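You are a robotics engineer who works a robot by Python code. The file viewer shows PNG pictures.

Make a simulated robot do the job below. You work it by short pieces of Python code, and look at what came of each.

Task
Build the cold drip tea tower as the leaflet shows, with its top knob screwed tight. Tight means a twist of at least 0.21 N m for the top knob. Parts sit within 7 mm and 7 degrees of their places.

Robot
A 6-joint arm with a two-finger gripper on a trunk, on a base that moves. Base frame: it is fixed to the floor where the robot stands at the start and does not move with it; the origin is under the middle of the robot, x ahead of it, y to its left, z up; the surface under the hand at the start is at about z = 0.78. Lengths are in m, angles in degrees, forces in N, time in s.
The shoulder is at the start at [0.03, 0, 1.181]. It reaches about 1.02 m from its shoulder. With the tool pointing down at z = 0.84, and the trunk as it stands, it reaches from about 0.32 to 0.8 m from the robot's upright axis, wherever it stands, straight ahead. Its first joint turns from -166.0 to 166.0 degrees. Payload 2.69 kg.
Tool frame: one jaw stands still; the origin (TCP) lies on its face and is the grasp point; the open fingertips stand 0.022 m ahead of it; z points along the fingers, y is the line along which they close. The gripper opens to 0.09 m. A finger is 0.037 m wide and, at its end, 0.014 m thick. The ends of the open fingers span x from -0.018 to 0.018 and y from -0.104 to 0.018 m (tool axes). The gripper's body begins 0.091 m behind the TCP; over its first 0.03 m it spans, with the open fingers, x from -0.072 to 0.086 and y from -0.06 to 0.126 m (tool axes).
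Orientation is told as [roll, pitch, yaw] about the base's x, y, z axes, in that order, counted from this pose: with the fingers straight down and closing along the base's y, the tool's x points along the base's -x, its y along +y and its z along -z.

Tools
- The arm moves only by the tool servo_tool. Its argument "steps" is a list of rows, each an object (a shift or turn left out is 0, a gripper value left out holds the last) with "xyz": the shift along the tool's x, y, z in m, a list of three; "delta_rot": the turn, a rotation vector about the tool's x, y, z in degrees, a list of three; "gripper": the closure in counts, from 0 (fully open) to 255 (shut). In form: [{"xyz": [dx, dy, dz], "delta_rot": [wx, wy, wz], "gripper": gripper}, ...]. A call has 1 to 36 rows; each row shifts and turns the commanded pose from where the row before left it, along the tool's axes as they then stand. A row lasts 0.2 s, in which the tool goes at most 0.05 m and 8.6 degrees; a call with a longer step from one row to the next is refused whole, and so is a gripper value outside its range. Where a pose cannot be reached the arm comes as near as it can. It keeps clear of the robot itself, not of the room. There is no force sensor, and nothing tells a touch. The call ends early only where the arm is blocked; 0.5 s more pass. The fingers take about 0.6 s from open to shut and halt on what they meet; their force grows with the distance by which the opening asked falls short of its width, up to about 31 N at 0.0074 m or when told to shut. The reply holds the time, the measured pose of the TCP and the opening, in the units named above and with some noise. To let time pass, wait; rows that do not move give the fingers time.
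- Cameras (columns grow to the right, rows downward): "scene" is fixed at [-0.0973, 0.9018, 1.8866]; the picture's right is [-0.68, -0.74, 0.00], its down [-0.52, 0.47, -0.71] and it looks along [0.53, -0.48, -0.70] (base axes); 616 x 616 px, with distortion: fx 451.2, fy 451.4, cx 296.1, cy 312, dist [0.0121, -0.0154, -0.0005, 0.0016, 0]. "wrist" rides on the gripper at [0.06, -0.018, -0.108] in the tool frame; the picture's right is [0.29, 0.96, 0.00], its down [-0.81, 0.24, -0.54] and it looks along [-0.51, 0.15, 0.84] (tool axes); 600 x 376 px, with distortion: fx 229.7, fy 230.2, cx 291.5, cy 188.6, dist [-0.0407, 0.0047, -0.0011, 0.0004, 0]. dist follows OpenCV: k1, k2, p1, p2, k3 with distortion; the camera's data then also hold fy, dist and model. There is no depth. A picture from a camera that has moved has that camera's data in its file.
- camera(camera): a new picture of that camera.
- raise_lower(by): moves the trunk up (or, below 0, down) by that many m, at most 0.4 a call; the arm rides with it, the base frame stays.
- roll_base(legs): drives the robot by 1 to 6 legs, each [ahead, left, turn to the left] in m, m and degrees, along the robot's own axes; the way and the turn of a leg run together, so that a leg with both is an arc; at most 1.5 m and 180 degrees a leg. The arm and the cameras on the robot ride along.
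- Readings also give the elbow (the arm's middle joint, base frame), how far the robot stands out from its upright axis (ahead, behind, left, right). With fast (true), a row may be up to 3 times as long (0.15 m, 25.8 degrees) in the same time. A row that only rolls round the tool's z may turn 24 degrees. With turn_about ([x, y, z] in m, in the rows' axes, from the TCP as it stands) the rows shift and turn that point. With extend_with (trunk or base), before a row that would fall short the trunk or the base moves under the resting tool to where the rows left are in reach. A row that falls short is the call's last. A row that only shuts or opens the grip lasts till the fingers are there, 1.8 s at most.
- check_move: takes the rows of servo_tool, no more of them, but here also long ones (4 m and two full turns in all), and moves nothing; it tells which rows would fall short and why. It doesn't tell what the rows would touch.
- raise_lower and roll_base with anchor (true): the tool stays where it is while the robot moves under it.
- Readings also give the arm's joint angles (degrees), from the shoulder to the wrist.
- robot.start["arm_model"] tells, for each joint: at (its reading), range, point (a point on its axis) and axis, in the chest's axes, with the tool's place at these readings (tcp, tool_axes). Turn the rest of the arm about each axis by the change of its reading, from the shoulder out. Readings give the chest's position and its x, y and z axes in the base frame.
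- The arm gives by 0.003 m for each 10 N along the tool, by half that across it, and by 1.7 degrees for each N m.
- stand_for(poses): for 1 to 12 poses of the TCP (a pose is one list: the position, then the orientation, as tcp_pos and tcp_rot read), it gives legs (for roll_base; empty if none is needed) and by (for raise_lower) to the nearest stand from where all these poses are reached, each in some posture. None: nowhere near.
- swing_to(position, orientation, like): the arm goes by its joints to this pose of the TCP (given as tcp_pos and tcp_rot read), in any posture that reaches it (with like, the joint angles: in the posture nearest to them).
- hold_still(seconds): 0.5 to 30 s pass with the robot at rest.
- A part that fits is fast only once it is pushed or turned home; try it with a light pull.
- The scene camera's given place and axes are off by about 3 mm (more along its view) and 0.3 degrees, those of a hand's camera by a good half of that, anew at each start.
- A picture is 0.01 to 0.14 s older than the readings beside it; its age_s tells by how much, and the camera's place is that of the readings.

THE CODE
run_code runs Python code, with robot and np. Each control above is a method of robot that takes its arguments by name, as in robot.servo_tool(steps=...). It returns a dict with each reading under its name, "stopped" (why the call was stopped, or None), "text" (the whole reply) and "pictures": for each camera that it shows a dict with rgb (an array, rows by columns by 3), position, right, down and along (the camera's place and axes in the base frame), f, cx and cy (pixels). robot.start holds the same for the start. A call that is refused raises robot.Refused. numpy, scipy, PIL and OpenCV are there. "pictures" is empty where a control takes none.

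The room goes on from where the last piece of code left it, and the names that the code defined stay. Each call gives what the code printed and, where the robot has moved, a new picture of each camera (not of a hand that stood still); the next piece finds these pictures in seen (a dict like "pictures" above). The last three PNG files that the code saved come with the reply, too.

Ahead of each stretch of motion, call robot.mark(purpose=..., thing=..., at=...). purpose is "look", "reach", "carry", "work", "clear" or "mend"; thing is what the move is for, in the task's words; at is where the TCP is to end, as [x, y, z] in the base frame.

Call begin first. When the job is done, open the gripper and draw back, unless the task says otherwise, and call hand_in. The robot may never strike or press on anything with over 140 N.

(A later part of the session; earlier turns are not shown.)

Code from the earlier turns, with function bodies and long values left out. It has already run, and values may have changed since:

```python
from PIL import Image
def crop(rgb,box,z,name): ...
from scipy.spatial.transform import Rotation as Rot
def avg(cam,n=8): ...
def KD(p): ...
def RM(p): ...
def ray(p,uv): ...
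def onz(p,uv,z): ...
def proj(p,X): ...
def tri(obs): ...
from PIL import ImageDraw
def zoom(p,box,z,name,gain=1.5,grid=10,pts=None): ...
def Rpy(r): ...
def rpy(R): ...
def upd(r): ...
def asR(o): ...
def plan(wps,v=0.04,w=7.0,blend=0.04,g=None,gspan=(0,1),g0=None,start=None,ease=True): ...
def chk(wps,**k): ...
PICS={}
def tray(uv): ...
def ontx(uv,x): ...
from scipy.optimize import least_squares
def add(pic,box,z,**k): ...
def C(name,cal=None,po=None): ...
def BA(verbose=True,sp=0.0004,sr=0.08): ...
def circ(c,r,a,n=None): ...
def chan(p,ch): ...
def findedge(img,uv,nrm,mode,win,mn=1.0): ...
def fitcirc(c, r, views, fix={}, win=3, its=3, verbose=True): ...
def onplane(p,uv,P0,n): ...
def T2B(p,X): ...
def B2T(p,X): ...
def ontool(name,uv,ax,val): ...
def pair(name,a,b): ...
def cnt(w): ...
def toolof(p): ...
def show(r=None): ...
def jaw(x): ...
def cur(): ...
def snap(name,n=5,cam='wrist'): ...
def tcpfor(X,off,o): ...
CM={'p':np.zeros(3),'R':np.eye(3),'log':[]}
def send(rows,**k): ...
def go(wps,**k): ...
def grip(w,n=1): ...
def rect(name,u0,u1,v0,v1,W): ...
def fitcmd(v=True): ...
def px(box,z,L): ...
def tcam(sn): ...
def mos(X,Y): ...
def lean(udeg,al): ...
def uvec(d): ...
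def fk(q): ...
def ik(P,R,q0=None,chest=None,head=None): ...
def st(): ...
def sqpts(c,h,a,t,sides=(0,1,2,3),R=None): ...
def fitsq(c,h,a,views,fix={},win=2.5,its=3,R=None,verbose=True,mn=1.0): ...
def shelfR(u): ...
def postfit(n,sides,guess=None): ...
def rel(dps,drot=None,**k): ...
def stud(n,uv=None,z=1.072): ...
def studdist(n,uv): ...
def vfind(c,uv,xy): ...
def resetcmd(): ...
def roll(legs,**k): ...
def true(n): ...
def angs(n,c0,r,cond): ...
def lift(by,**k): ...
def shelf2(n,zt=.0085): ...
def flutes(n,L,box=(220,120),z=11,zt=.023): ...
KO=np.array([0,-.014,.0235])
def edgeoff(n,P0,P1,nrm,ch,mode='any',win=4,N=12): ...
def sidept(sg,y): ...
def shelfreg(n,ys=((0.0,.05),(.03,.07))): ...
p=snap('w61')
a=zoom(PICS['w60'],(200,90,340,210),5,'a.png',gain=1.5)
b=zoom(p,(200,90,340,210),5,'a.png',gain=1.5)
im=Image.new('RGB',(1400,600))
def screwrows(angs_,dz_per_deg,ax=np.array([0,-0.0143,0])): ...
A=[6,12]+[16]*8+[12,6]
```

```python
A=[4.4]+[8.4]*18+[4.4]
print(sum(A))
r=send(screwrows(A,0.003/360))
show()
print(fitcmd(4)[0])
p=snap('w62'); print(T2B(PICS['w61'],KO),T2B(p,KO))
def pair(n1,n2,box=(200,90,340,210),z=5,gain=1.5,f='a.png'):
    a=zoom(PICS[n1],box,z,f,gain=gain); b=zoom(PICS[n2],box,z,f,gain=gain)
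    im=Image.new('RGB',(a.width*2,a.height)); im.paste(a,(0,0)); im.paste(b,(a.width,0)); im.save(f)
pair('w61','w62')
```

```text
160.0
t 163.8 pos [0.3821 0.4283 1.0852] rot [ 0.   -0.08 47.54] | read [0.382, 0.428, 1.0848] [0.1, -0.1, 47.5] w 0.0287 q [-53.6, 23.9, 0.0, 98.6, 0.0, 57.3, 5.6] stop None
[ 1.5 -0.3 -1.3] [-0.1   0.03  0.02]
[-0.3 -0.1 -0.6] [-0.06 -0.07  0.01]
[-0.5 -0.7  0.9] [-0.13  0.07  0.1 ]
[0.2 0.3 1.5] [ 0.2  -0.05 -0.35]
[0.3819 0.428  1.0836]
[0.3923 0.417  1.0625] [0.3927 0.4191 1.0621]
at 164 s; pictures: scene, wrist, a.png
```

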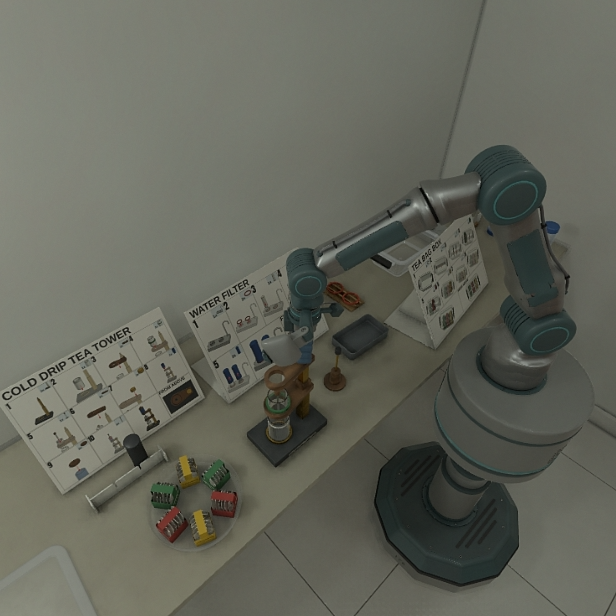

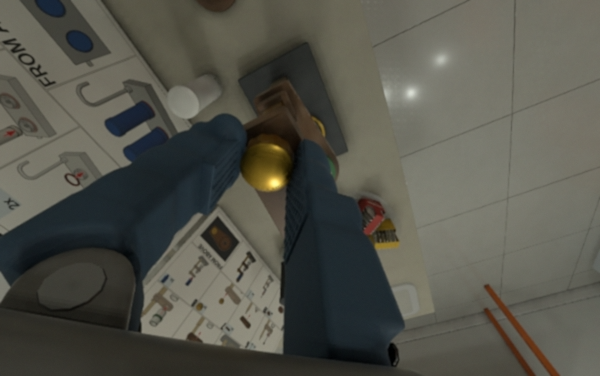

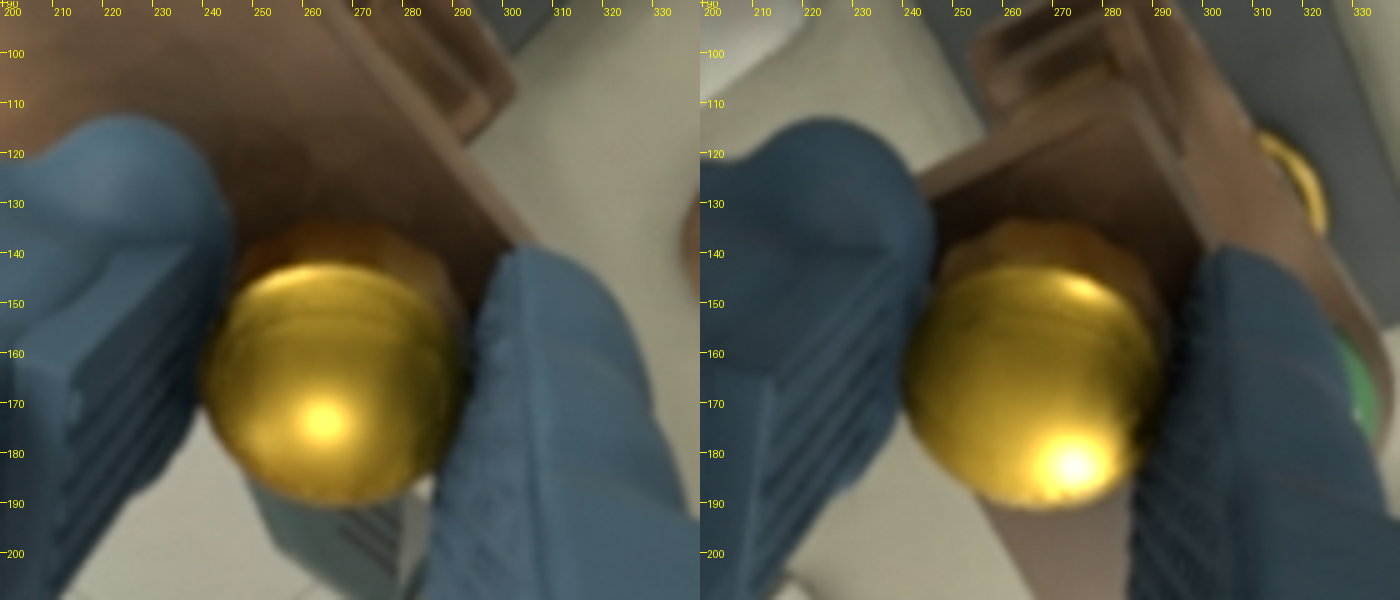

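```python
A=[4.4]+[8.4]*18+[4.4]
r=send(screwrows(A,0.0025/360))
show()
print(fitcmd(4)[0])
p=snap('w63'); print(T2B(p,KO))
pair('w62','w63')
s=snap('s63',cam='scene'); pair('s59','s63',(235,340,345,480),6,f='b.png')
```

```text
t 168.1 pos [0.4058 0.4127 1.0843] rot [   0.04    0.17 -111.97] | read [0.4058, 0.4133, 1.0837] [0.0, 0.2, -112.0] w 0.0287 q [-50.6, 24.3, 0.0, 98.3, 0.1, 57.2, 162.2] stop None
[-0.3 -0.  -1. ] [-0.11 -0.05 -0.02]
[-0.6 -0.7  0.6] [-0.18  0.08  0.07]
[0.2 0.3 1.2] [ 0.15 -0.03 -0.38]
[ 0.  -0.2  1.4] [ 0.23 -0.08  0.1 ]
[0.4058 0.4129 1.0829]
[0.3929 0.4174 1.0614]
at 168 s; pictures: scene, wrist, a.png, b.png
```

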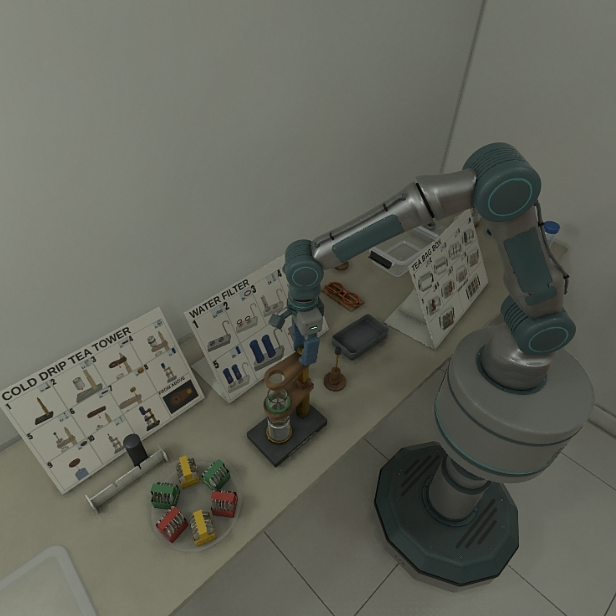

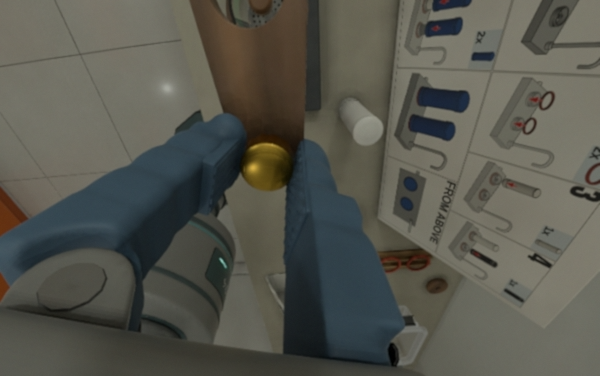

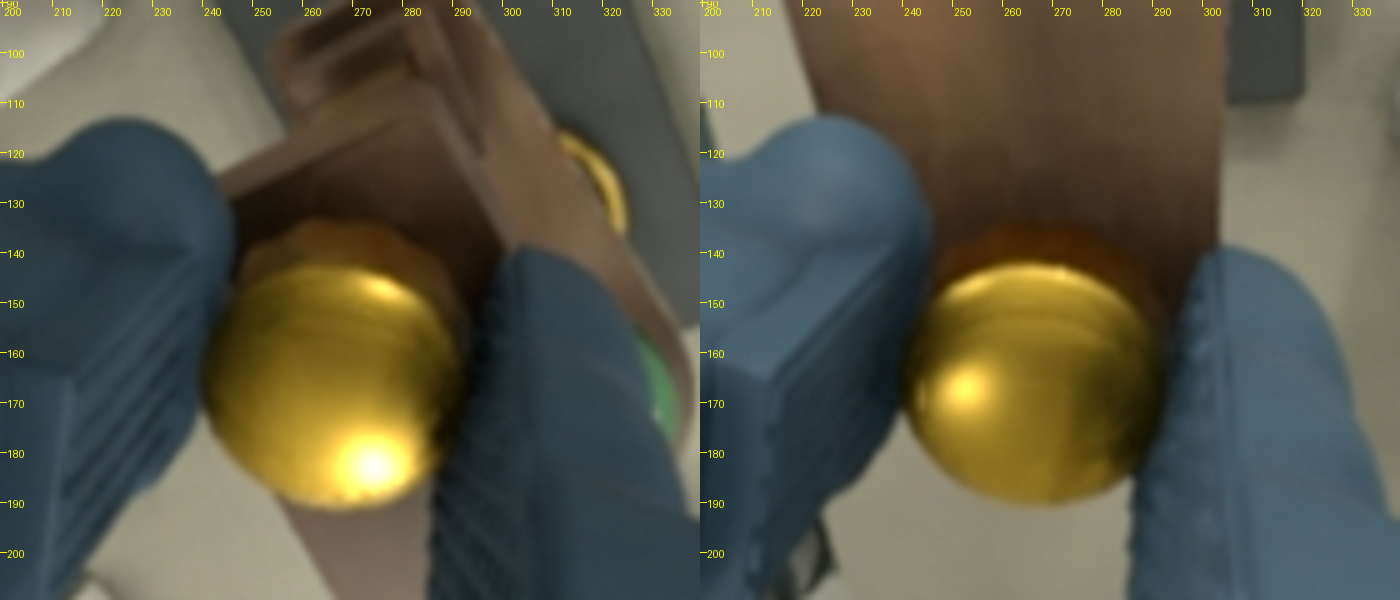

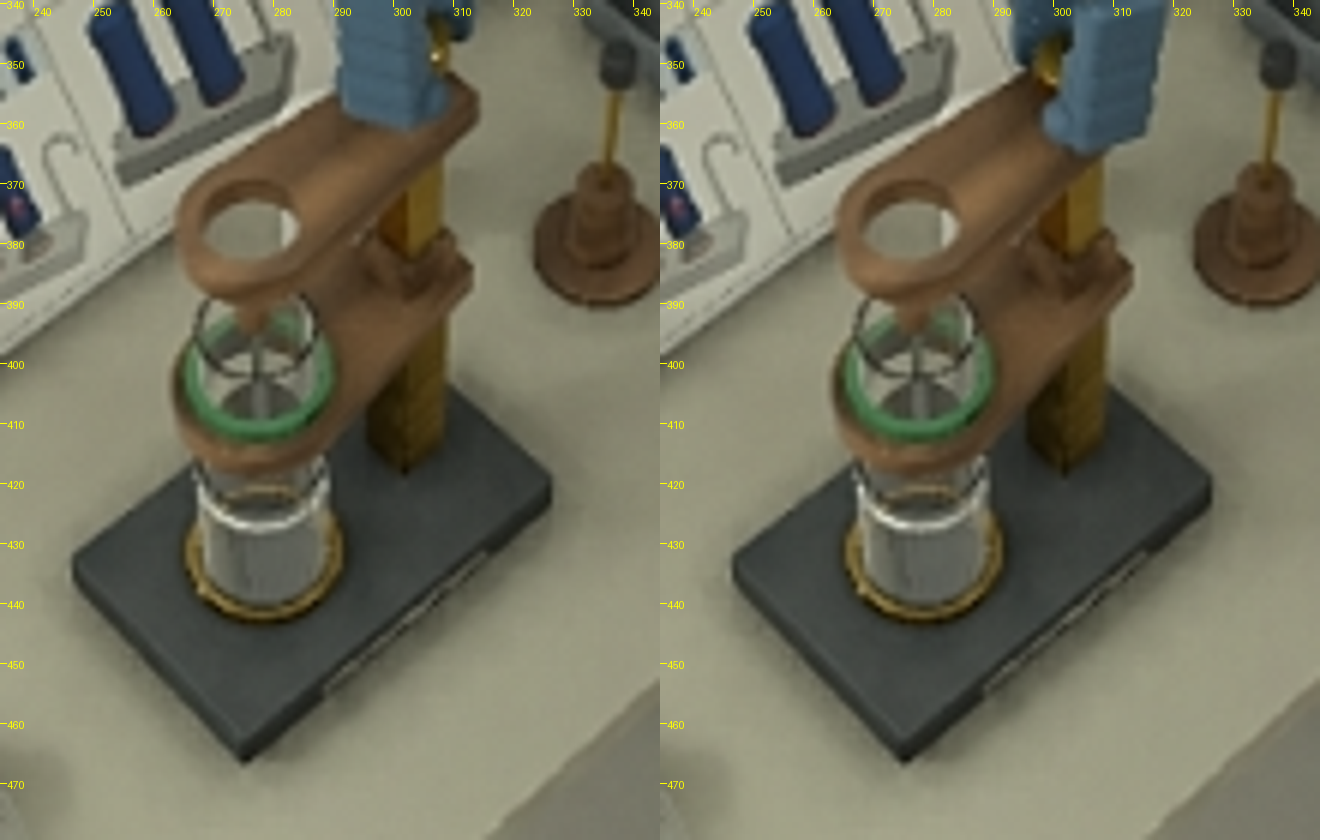

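```python
def send_about(rows,ax,**k):
    ax=np.array(ax,float)
    r=upd(robot.servo_tool(steps=rows,turn_about=[float(x) for x in ax],**k))
    for row in rows:
        Rr=Rot.from_rotvec(row.get('delta_rot',[0,0,0]),degrees=True).as_matrix()
        CM['p']=CM['p']+CM['R']@(np.array(row.get('xyz',[0,0,0]))+ax-Rr@ax); CM['R']=CM['R']@Rr
    CM['log'].append((CM['p'].copy(),CM['R'].copy(),*cur(),r['stopped'])); return r
def unwind(total=320,dz=-0.0018):
    # open, step the fixed jaw off, roll back about the knob, step back
    n=int(np.ceil((total-24)/17)); a=(total-24)/n
    A=[4,8]+[a]*n+[8,4]
    rows=[{'gripper':cnt(0.046)},{'xyz':[0,0.004,dz]}]
    ax=np.array([0,-0.0183,0])
    rows+=screwrows([-x for x in A],0,ax)
    return rows,A,ax
robot.mark(purpose='work',thing='top knob',at=[0.399,0.405,1.0845])
rows,A,ax=unwind()
rows2=rows[:2]+[{'delta_rot':[0,0,-float(a)]} for a in A]
try:
    r=send_about(rows2,ax)
except robot.Refused as e:
    print('refused',e)
    r=send(rows,fast=True)
show()
print(fitcmd(4)[0])
p=snap('w64'); print(T2B(p,KO+np.array([0,-.004,0])))
pair('w61','w64')
```

```text
refused row 5 steps farther than a row can; nothing moved
t 173.5 pos [0.402  0.4016 1.0825] rot [   0.08   -0.24 -152.05] | read [0.4027, 0.4012, 1.082] [0.1, -0.2, -152.1] w 0.046 q [-50.3, 23.0, 0.0, 100.5, 0.0, 56.5, -158.1] stop None
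[-0.7 -0.6  1. ] [-0.16  0.06  0.07]
[0.1 0.4 1.5] [ 0.17 -0.05 -0.38]
[-0.1 -0.2  1.7] [ 0.25 -0.1   0.1 ]
[ 0.8 -0.4 -1.9] [-0.08  0.17  0.02]
[0.4012 0.4021 1.0844]
[0.3928 0.4179 1.0595]
at 174 s; pictures: scene, wrist, a.png
```

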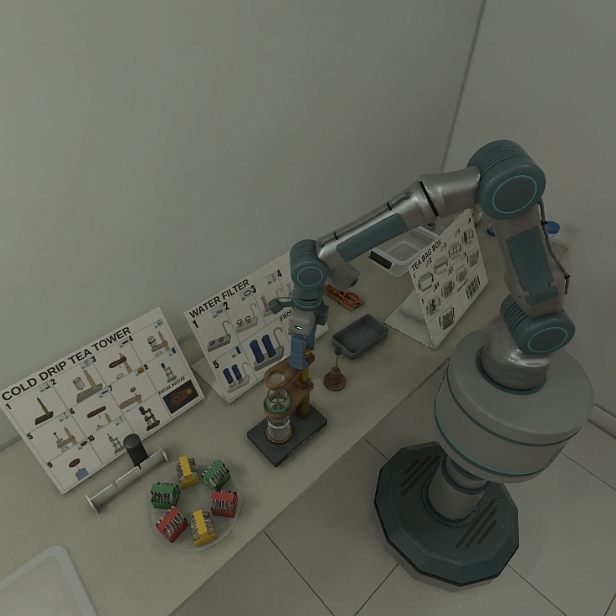

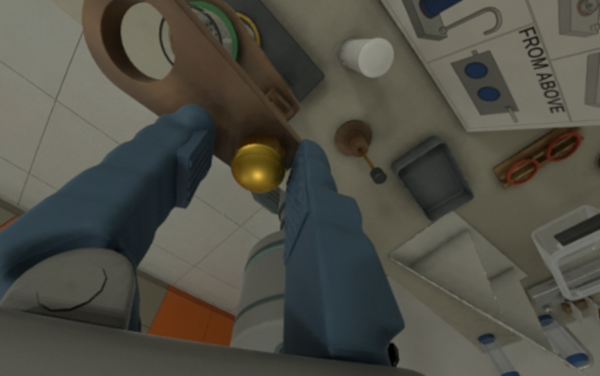

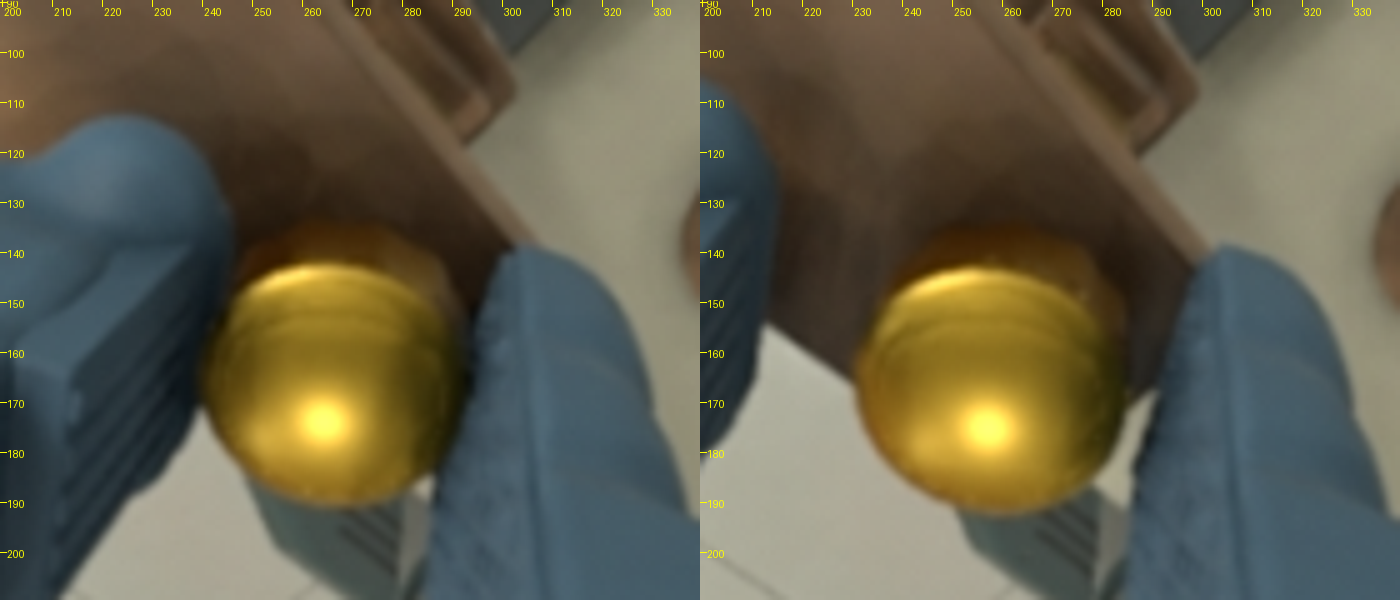

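```python
def ballfit(n,c0,ang=np.r_[np.arange(20,161,8),np.arange(215,326,8)]):
    p=PICS[n]; im=np.asarray(p['rgb'],float); c=np.array(c0,float); r=25.5
    Y=(im[...,0]+im[...,1])/2-im[...,2]
    out=[]
    for it in range(3):
        a=np.radians(ang); nn=np.c_[np.cos(a),np.sin(a)]; uv=c+r*nn
        e,ok=findedge(Y,uv,nn,'down',3)
        S=least_squares(lambda x:np.linalg.norm(e[ok]-x[:2],axis=1)-x[2],np.r_[c,r],loss='soft_l1',f_scale=.3); c=S.x[:2]; r=S.x[2]
    return c,r,np.sqrt(np.mean(S.fun**2))
for n,c0 in (('w59',(266,166)),('w61',(266,166)),('w62',(266,166)),('w63',(266,166)),('w64',(257,167))):
    c,r_,e=ballfit(n,c0); print(n,c,r_,e,ontool(n,c,2,0.008),ontool(n,c,2,0.006))
```

```text
w59 [266.837  166.3287] 24.625594422898335 0.7785044659862812 [ 0.0007 -0.014   0.008 ] [ 0.0017 -0.014   0.006 ]
w61 [266.657 166.318] 24.583580015072396 0.7893585152841563 [ 0.0006 -0.0141  0.008 ] [ 0.0017 -0.0141  0.006 ]
w62 [265.5554 166.3381] 24.266662634857845 0.9594512684886285 [ 0.0004 -0.0147  0.008 ] [ 0.0015 -0.0147  0.006 ]
w63 [266.6405 166.4106] 24.630614835233423 0.8393986267392034 [ 0.0006 -0.014   0.008 ] [ 0.0016 -0.0141  0.006 ]
w64 [258.0478 167.5873] 24.87944623508236 0.9986357005154217 [-0.0015 -0.0186  0.008 ] [-0.0004 -0.0186  0.006 ]
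at 174 s; pictures: none, as the robot has not moved
```

```python
r=send([{'xyz':[-0.0007,-0.0039,-0.0003]},{'xyz':[0,0,0]},{'gripper':255}]); show()
p=snap('w65'); c,r_,e=ballfit('w65',(266,166)); print(c,r_,ontool('w65',c,2,0.008))
print(fitcmd(3)[0])
A=[4.4]+[8.4]*18+[4.4]
r=send(screwrows(A,0.0035/360)); show()
print(fitcmd(3)[0])
p=snap('w66'); c,r_,e=ballfit('w66',(266,166)); print(c,r_,ontool('w66',c,2,0.008))
pair('w65','w66')
s=snap('s66',cam='scene'); pair('s59','s66',(235,340,345,480),6,f='b.png')
```

```text
t 174.8 pos [0.3991 0.4051 1.0828] rot [   0.13    0.15 -152.18] | read [0.3996, 0.4047, 1.0821] [0.2, 0.2, -152.2] w 0.0286 q [-50.8, 22.8, 0.0, 100.8, -0.2, 56.0, -157.2] stop None
[266.7592 167.3848] 25.007619958446668 [-0.     -0.0138  0.008 ]
[-0.2 -0.1  2. ] [ 0.24 -0.08  0.11]
[ 0.7 -0.4 -1.6] [-0.09  0.2   0.04]
[ 0.3 -0.1 -1.6] [ 0.06 -0.17 -0.09]
[0.3989 0.4052 1.0844]
t 179.2 pos [0.3823 0.4288 1.0818] rot [-0.21  0.08 48.08] | read [0.3832, 0.4285, 1.0812] [-0.2, 0.2, 48.1] w 0.0284 q [-53.8, 24.0, 0.0, 98.9, -0.2, 57.0, 5.5] stop None
[ 0.6 -0.5 -1.4] [-0.07  0.21  0.02]
[ 0.2 -0.2 -1.4] [ 0.07 -0.16 -0.1 ]
[ 0.6  1.2 -0.7] [-0.09 -0.07  0.15]
[0.3816 0.4275 1.0826]
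[265.3476 168.2477] 24.421620470752192 [-0.0008 -0.0145  0.008 ]
at 179 s; pictures: scene, wrist, a.png, b.png
```

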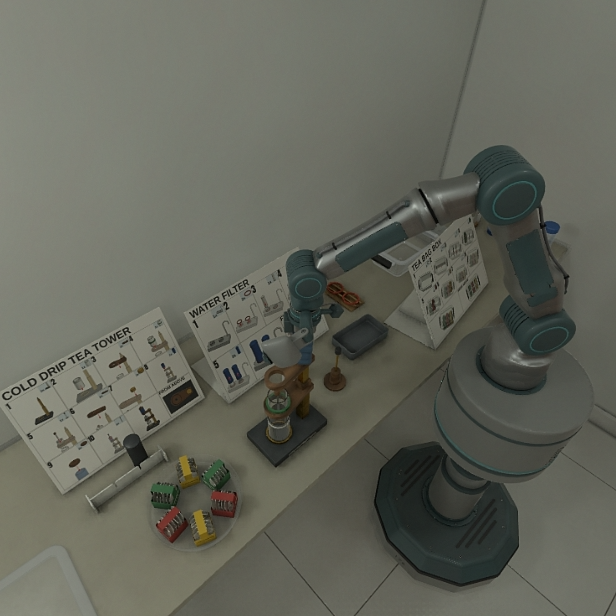

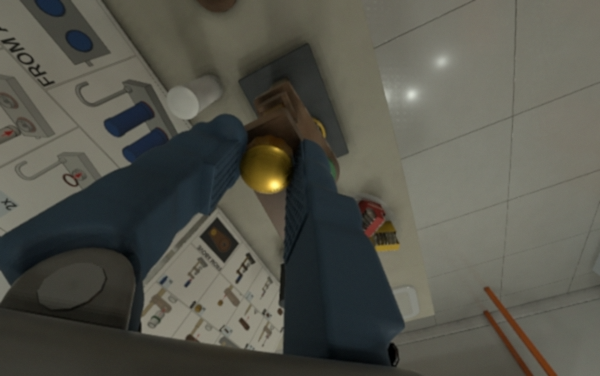

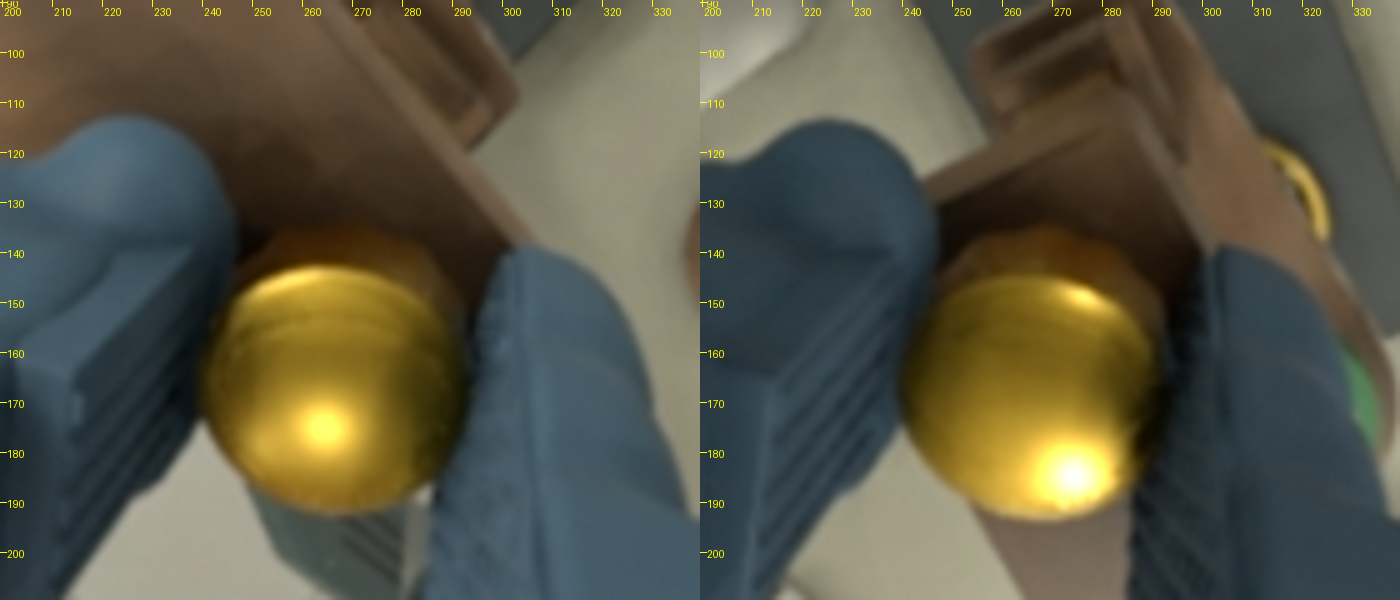

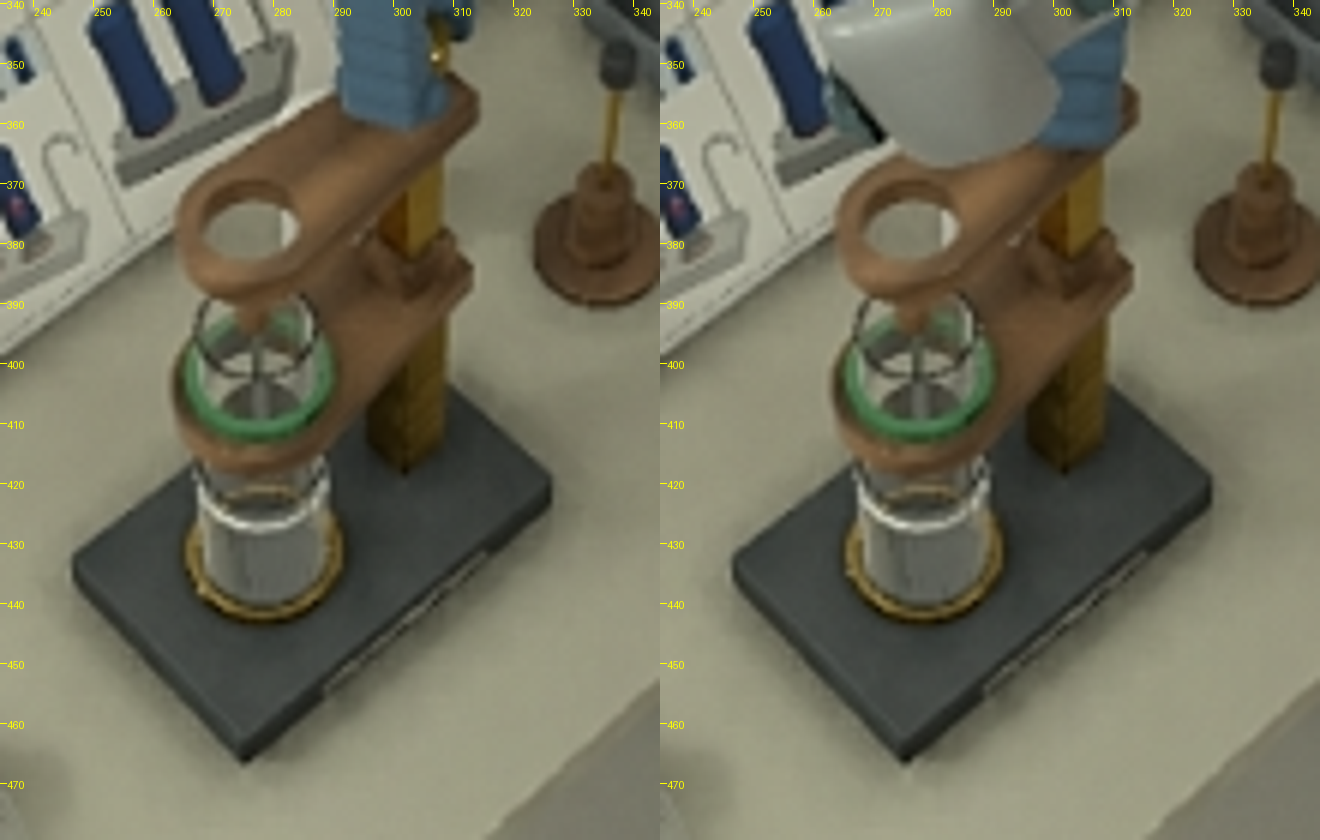

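```python
def strip(names,box=(240,125,296,160),z=12,f='a.png',gain=3.0,cols=2):
    ims=[zoom(PICS[n],box,z,f,gain=gain,grid=10) for n in names]
    W,H=ims[0].size; im=Image.new('RGB',(W*cols,H*((len(ims)+cols-1)//cols)))
    for i,a in enumerate(ims):
        ImageDraw.Draw(a).text((W-40,H-15),names[i],fill='white'); im.paste(a,(W*(i%cols),H*(i//cols)))
    im.save(f)
snap('w66',n=12)
strip(['w61','w62','w65','w66'])
pair('w62','w66',(220,70,330,200),6,gain=2,f='b.png')
```

```text
at 179 s; pictures: a.png, b.png
```

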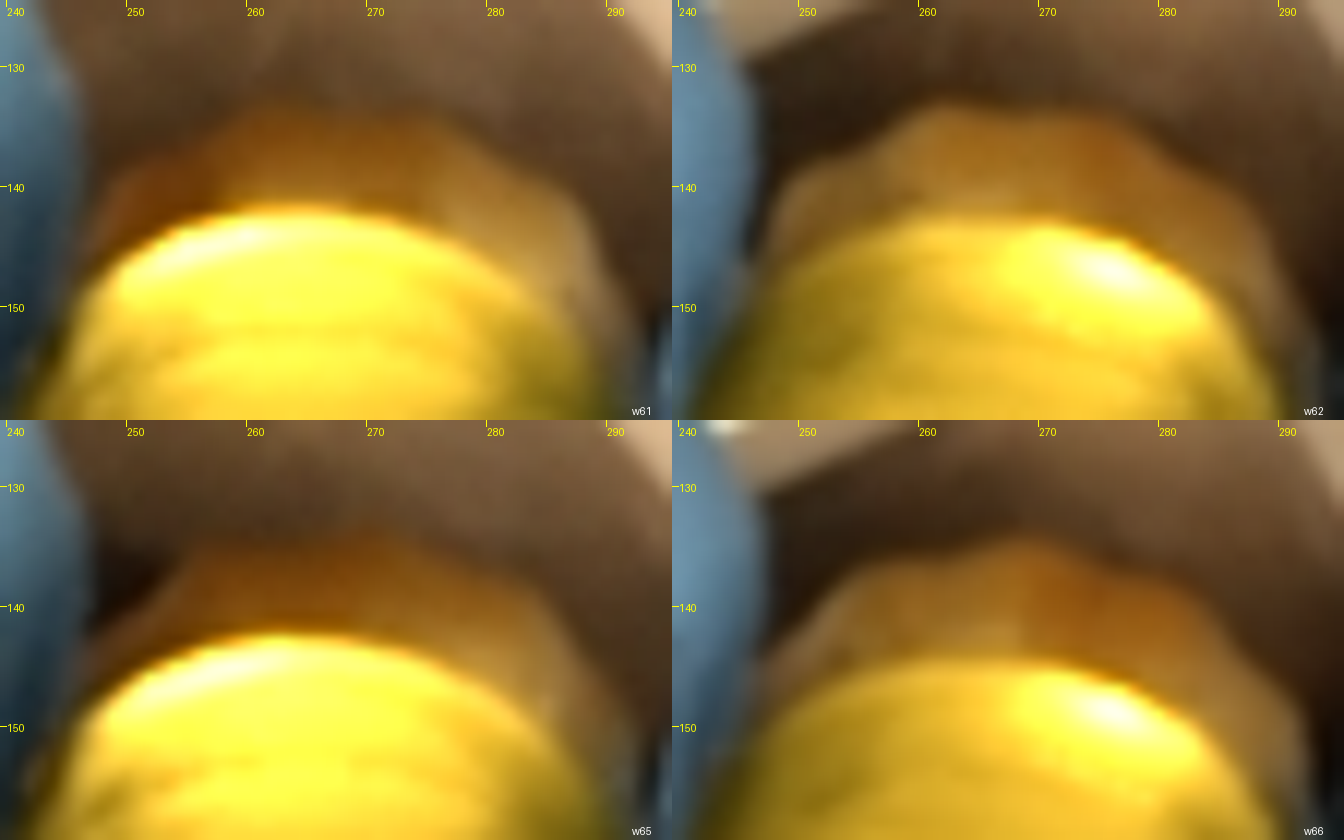

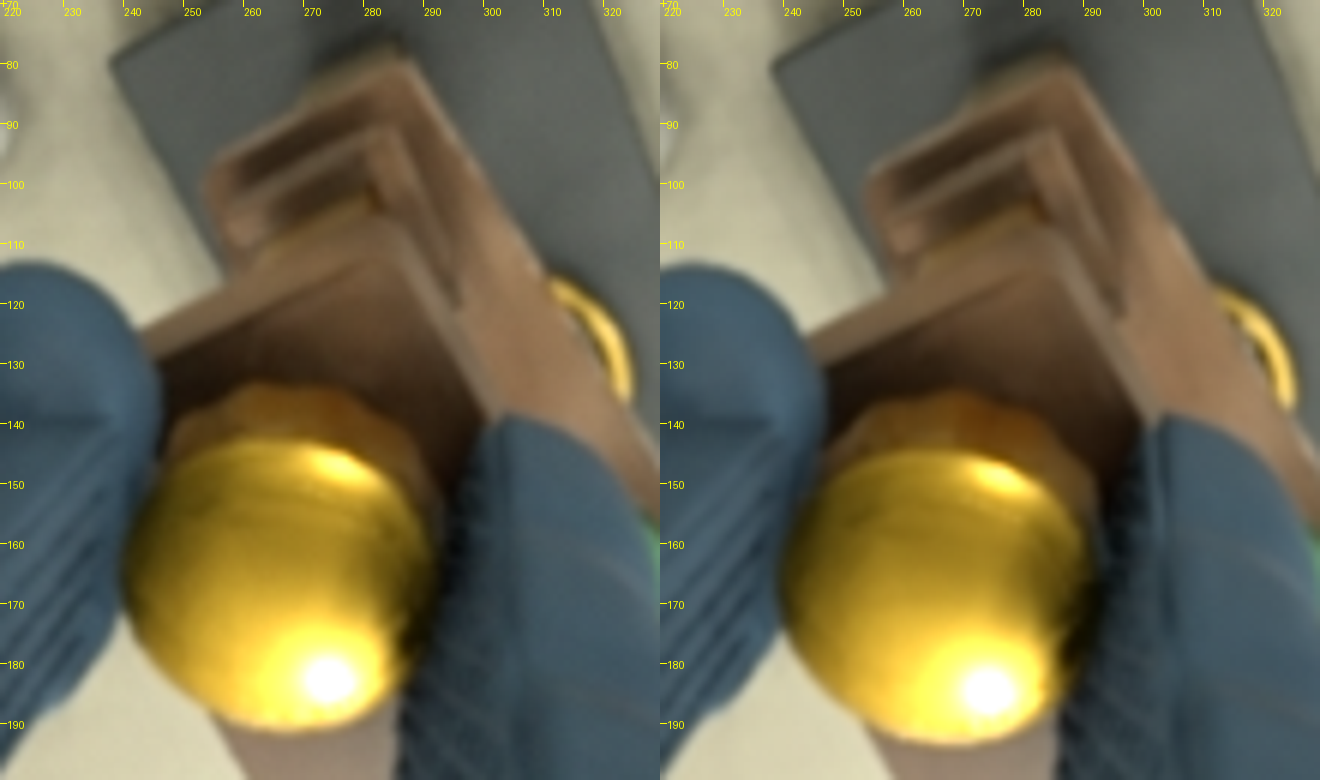

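```python
import cv2
from scipy.ndimage import map_coordinates, gaussian_filter
def pshift(n1,n2,uv,h=7,g0=(0,0),ch=None):
    a=gaussian_filter(chan(PICS[n1],ch).astype(float),.6); b=gaussian_filter(chan(PICS[n2],ch).astype(float),.6)
    yy,xx=np.mgrid[-h:h+1,-h:h+1]; A=map_coordinates(a,[yy+uv[1],xx+uv[0]],order=1)
    A=(A-A.mean())/A.std()
    def f(d):
        B=map_coordinates(b,[yy+uv[1]+d[1],xx+uv[0]+d[0]],order=3,prefilter=False); return ((B-B.mean())/B.std()-A).ravel()
    S=least_squares(f,np.array(g0,float)+.01,diff_step=None,x_scale=1.0); return S.x,np.sqrt(np.mean(S.fun**2)),np.sqrt(np.diag(np.linalg.inv(S.jac.T@S.jac)))*np.sqrt(np.mean(S.fun**2))*3
F={'baseA':((239,80),0.80),'baseB':((307,43),0.80),'baseC':((347,151),0.80),'lowshelf':((286,80),0.915),'sleeve':((282,91),0.94),'upcorner':((283,108),1.055),'cyl':((183,101),0.90),'leaf1':((78,42),0.98),'leaf2':((125,122),0.90),'leaf3':((73,178),0.95),'tile1':((372,45),0.),'tile2':((512,114),0.),'leaf4':((220,238),0.85),'tin':((371,210),0.82),'ball':((266,188),1.077),'ballhl':((274,183),1.08)}
for k,(uv,z) in F.items():
    d,e,s_=pshift('w62','w66',uv); X=onz(C('w62'),uv,z); print(k,d.round(2),round(e,2),s_.round(2),'pred',(proj(C('w66'),X).ravel()-uv).round(2))
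```

```text
baseA [0.23 0.81] 0.05 [0.05 0.07] pred [-0.63 -0.05]
baseB [0.85 0.96] 0.06 [0.08 0.08] pred [0.14 0.33]
baseC [0.51 1.63] 0.04 [0.05 0.05] pred [-0.45  1.29]
lowshelf [0.57 1.35] 0.16 [0.15 0.09] pred [-0.5   0.44]
sleeve [0.44 1.05] 0.23 [0.12 0.11] pred [-0.69  0.54]
upcorner [0.31 1.54] 0.19 [0.17 0.16] pred [-1.47  1.14]
cyl [-0.24  0.58] 0.09 [0.37 0.27] pred [-1.64 -0.32]
leaf1 [-0.38 -0.33] 0.09 [0.15 0.11] pred [-3.7  -1.96]
leaf2 [-0.55  0.23] 0.1 [0.23 0.14] pred [-2.36 -0.65]
leaf3 [-1.67  0.58] 0.13 [0.05 0.05] pred [-3.55 -0.48]
tile1 [1.31 1.49] 0.23 [0.18 0.1 ] pred [0.45 1.05]
tile2 [0.65 2.28] 0.17 [0.07 0.08] pred [-0.28  2.32]
leaf4 [-0.71  1.33] 0.09 [0.06 0.06] pred [-1.87  0.69]
tin [-0.06  1.98] 0.24 [0.12 0.13] pred [-0.81  1.7 ]
ball [0.09 2.14] 0.08 [0.21 0.09] pred [-2.42  2.51]
ballhl [-0.03  1.98] 0.08 [0.06 0.05] pred [-2.29  2.58]
at 179 s; pictures: none, as the robot has not moved
```

```python
def regpose(n1,n2,F,skip=()):
    obs=[]
    for k,(uv,z) in F.items():
        X=onz(C(n1),uv,z).ravel(); g=proj(C(n2),X).ravel()-uv
        d,e,s_=pshift(n1,n2,uv,g0=g if np.linalg.norm(g)>5 else (0,0)); obs.append((k,X,np.array(uv)+d,np.maximum(s_,.08)))
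    def f(x):
        c=C(n2,po={n2:x}); return np.concatenate([(proj(c,X).ravel()-u)/s for k,X,u,s in obs if k not in skip]+[x[:3]/.003])
    S=least_squares(f,np.zeros(6),x_scale=1e-3,loss='soft_l1'); c=C(n2,po={n2:S.x})
    print('pose corr',S.x[:3]*1e3,np.degrees(S.x[3:]),'sd',np.sqrt(np.diag(np.linalg.inv(S.jac.T@S.jac)))[:3]*1e3)
    for k,X,u,s in obs:
        pu=proj(c,X).ravel(); Jz=(proj(c,X+[0,0,.001]).ravel()-pu)
        print(k,(u-pu).round(2),'px per mm z',Jz.round(2))
    return S.x
x=regpose('w62','w66',F,skip=('ball','ballhl','upcorner','lowshelf','sleeve'))
```

```text
pose corr [ 0.7905 -0.6768  0.2255] [-0.1609  0.0019 -0.2013] sd [0.1206 0.1347 0.1288]
baseA [-0.09  0.01] px per mm z [-0.13  0.09]
baseB [-0.02 -0.1 ] px per mm z [0.04 0.  ]
baseC [ 0.05 -0.02] px per mm z [0.11 0.22]
lowshelf [0.06 0.25] px per mm z [-0.02  0.13]
sleeve [ 0.03 -0.13] px per mm z [-0.04  0.18]
upcorner [ 0.14 -0.1 ] px per mm z [-0.06  0.43]
cyl [ 0.07 -0.05] px per mm z [-0.33  0.18]
leaf1 [1.04 0.02] px per mm z [-0.98  0.01]
leaf2 [ 0.23 -0.16] px per mm z [-0.47  0.23]
leaf3 [-0.03  0.11] px per mm z [-0.62  0.4 ]
tile1 [ 0.46 -0.03] px per mm z [0.07 0.  ]
tile2 [0.01 0.05] px per mm z [0.15 0.05]
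leaf4 [-0.01  0.04] px per mm z [-0.13  0.35]
tin [-0.32 -0.02] px per mm z [0.14 0.3 ]
ball [ 0.67 -0.66] px per mm z [-0.17  0.93]
ballhl [ 0.4  -0.87] px per mm z [-0.13  0.94]
at 179 s; pictures: none, as the robot has not moved
```

```python
zoom(PICS['w61'],(0,0,600,376),2.2,'a.png',gain=1.4,grid=50)
F1={'baseA':((325,76),0.80),'cyl':((384,56),0.90),'cylb':((345,58),0.79),'holder':((338,130),0.79),'needle':((380,174),0.92),'tray':((393,163),0.81),'tray2':((470,195),0.81),'leaf':((465,129),0.79),'leaf2':((475,72),0.85),'tile':((57,100),0.),'pal':((497,181),0.79),'lf':((391,253),0.785),'lowshelf':((301,106),0.915),'hole':((172,78),1.053),'ball':((266,188),1.077),'ballhl':((264,174),1.08),'balltop':((262,142),1.072)}
x=regpose('w61','w65',F1,skip=('ball','ballhl','balltop','lowshelf','hole'))
x=regpose('w61','w60',F1,skip=('ball','ballhl','balltop','lowshelf','hole'))
for n in ['w59','w60','w61','w62','w63','w64','w65','w66']: print(n,PICS[n]['tp'],PICS[n]['best'][0])
```

```text
pose corr [-0.3601 -0.7313 -0.6901] [ 0.0177 -0.0721 -0.0683] sd [0.195  0.2325 0.1598]
baseA [-0.07  0.12] px per mm z [0.08 0.08]
cyl [0.01 0.37] px per mm z [0.31 0.05]
cylb [-0.09  0.46] px per mm z [0.13 0.04]
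holder [ 0.33 -0.47] px per mm z [0.1  0.18]
needle [ 0.03 -0.03] px per mm z [0.24 0.36]
tray [ 0.03 -0.01] px per mm z [0.2  0.24]
tray2 [-0.03  0.13] px per mm z [0.31 0.28]
leaf [-0.07 -0.05] px per mm z [0.35 0.18]
leaf2 [ 0.02 -0.06] px per mm z [0.49 0.09]
tile [-0.01 -0.05] px per mm z [-0.16  0.05]
pal [0.08 0.08] px per mm z [0.35 0.25]
lf [ 0.51 -0.14] px per mm z [0.14 0.3 ]
lowshelf [-0.19  0.04] px per mm z [0.03 0.21]
hole [-0.52 -0.24] px per mm z [-0.81  0.25]
ball [-0.16 -0.96] px per mm z [-0.15  0.93]
ballhl [ 0.   -1.12] px per mm z [-0.18  0.9 ]
balltop [-0.19 -0.93] px per mm z [-0.2   0.69]
pose corr [ 0.3118 -0.7341  0.1072] [0.0755 0.0268 0.0492] sd [0.2526 0.3023 0.2387]
baseA [-0.11  0.08] px per mm z [0.08 0.08]
cyl [-0.54  0.64] px per mm z [0.3  0.05]
cylb [0.43 0.46] px per mm z [0.13 0.04]
holder [ 0.05 -0.03] px per mm z [0.09 0.18]
needle [ 0.03 -0.05] px per mm z [0.23 0.35]
tray [0.04 0.11] px per mm z [0.2  0.24]
tray2 [-0.31  0.22] px per mm z [0.3  0.27]
leaf [-0.02 -0.2 ] px per mm z [0.34 0.18]
leaf2 [ 0.2  -0.17] px per mm z [0.47 0.09]
tile [ 0.01 -0.  ] px per mm z [-0.16  0.04]
pal [-0.14  0.07] px per mm z [0.34 0.24]
lf [ 0.3 -0.3] px per mm z [0.13 0.29]
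lowshelf [-0.02  0.15] px per mm z [0.03 0.2 ]
hole [0.28 1.06] px per mm z [-0.74  0.23]
ball [-0.09  4.43] px per mm z [-0.15  0.85]
ballhl [-0.18  4.37] px per mm z [-0.17  0.82]
balltop [-0.17  3.5 ] px per mm z [-0.18  0.63]
w59 [0.4003 0.4051 1.0966] [0.4004 0.4052 1.0967]
w60 [0.3985 0.405  1.0904] [0.3989 0.4056 1.0904]
w61 [0.3989 0.4047 1.086 ] [0.3987 0.405  1.086 ]
w62 [0.3823 0.4285 1.0855] [0.3821 0.4283 1.0852]
w63 [0.4058 0.4121 1.0849] [0.4058 0.4127 1.0843]
w64 [0.4014 0.4021 1.083 ] [0.402  0.4016 1.0825]
w65 [0.3987 0.4055 1.0835] [0.3991 0.4051 1.0828]
w66 [0.3814 0.429  1.0825] [0.3823 0.4288 1.0818]
at 179 s; pictures: a.png
```

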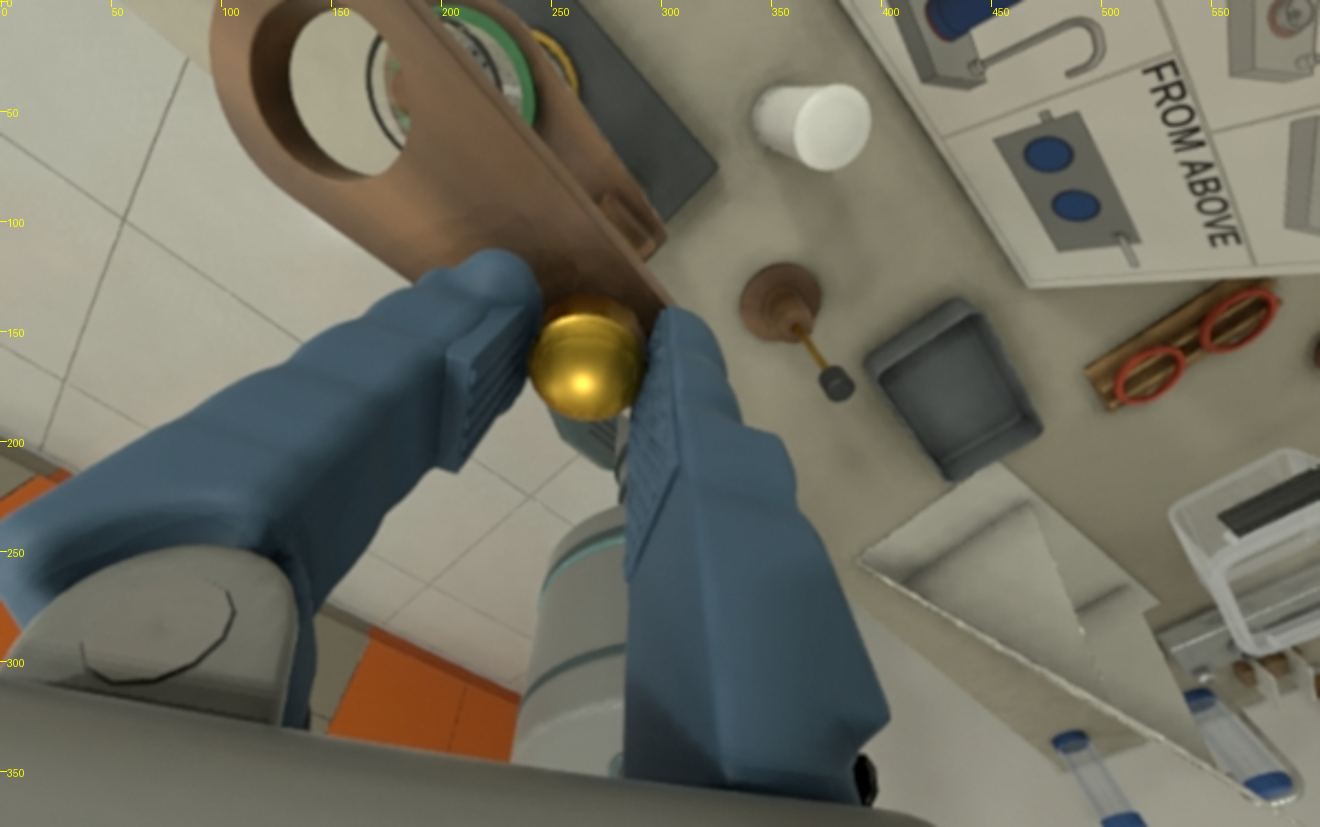

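```python
A=[5,10]+[13]*10+[10,5]; print(sum(A))
rows=[{'gripper':cnt(0.0255)}]+screwrows(A,0.0005/360)
r=send(rows,fast=True); show()
print(fitcmd(3)[0])
p=snap('w67',n=8); c,r_,e=ballfit('w67',(266,166)); print(c,r_,ontool('w67',c,2,0.008))
strip(['w62','w63','w66','w67'])
s=snap('s67',cam='scene'); pair('s59','s67',(235,340,345,480),6,f='b.png')
zoom(PICS['w63'],(0,0,600,376),2.2,'c.png',gain=1.4,grid=50)
```

```text
160
t 182.6 pos [0.4065 0.413  1.081 ] rot [  -0.15    0.34 -112.46] | read [0.4064, 0.4135, 1.0806] [-0.2, 0.4, -112.5] w 0.0285 q [-50.6, 24.1, 0.0, 98.9, 0.2, 56.5, 162.6] stop None
[ 0.1 -0.3 -1.2] [ 0.04 -0.17 -0.08]
[ 0.5  1.2 -0.6] [-0.12 -0.07  0.18]
[ 0.9  0.4 -1.2] [ 0.45  0.03 -0.36]
[0.4056 0.4126 1.0822]
[266.2261 168.5815] 24.797120994303597 [-0.0008 -0.014   0.008 ]
at 183 s; pictures: scene, wrist, a.png, b.png, c.png
```

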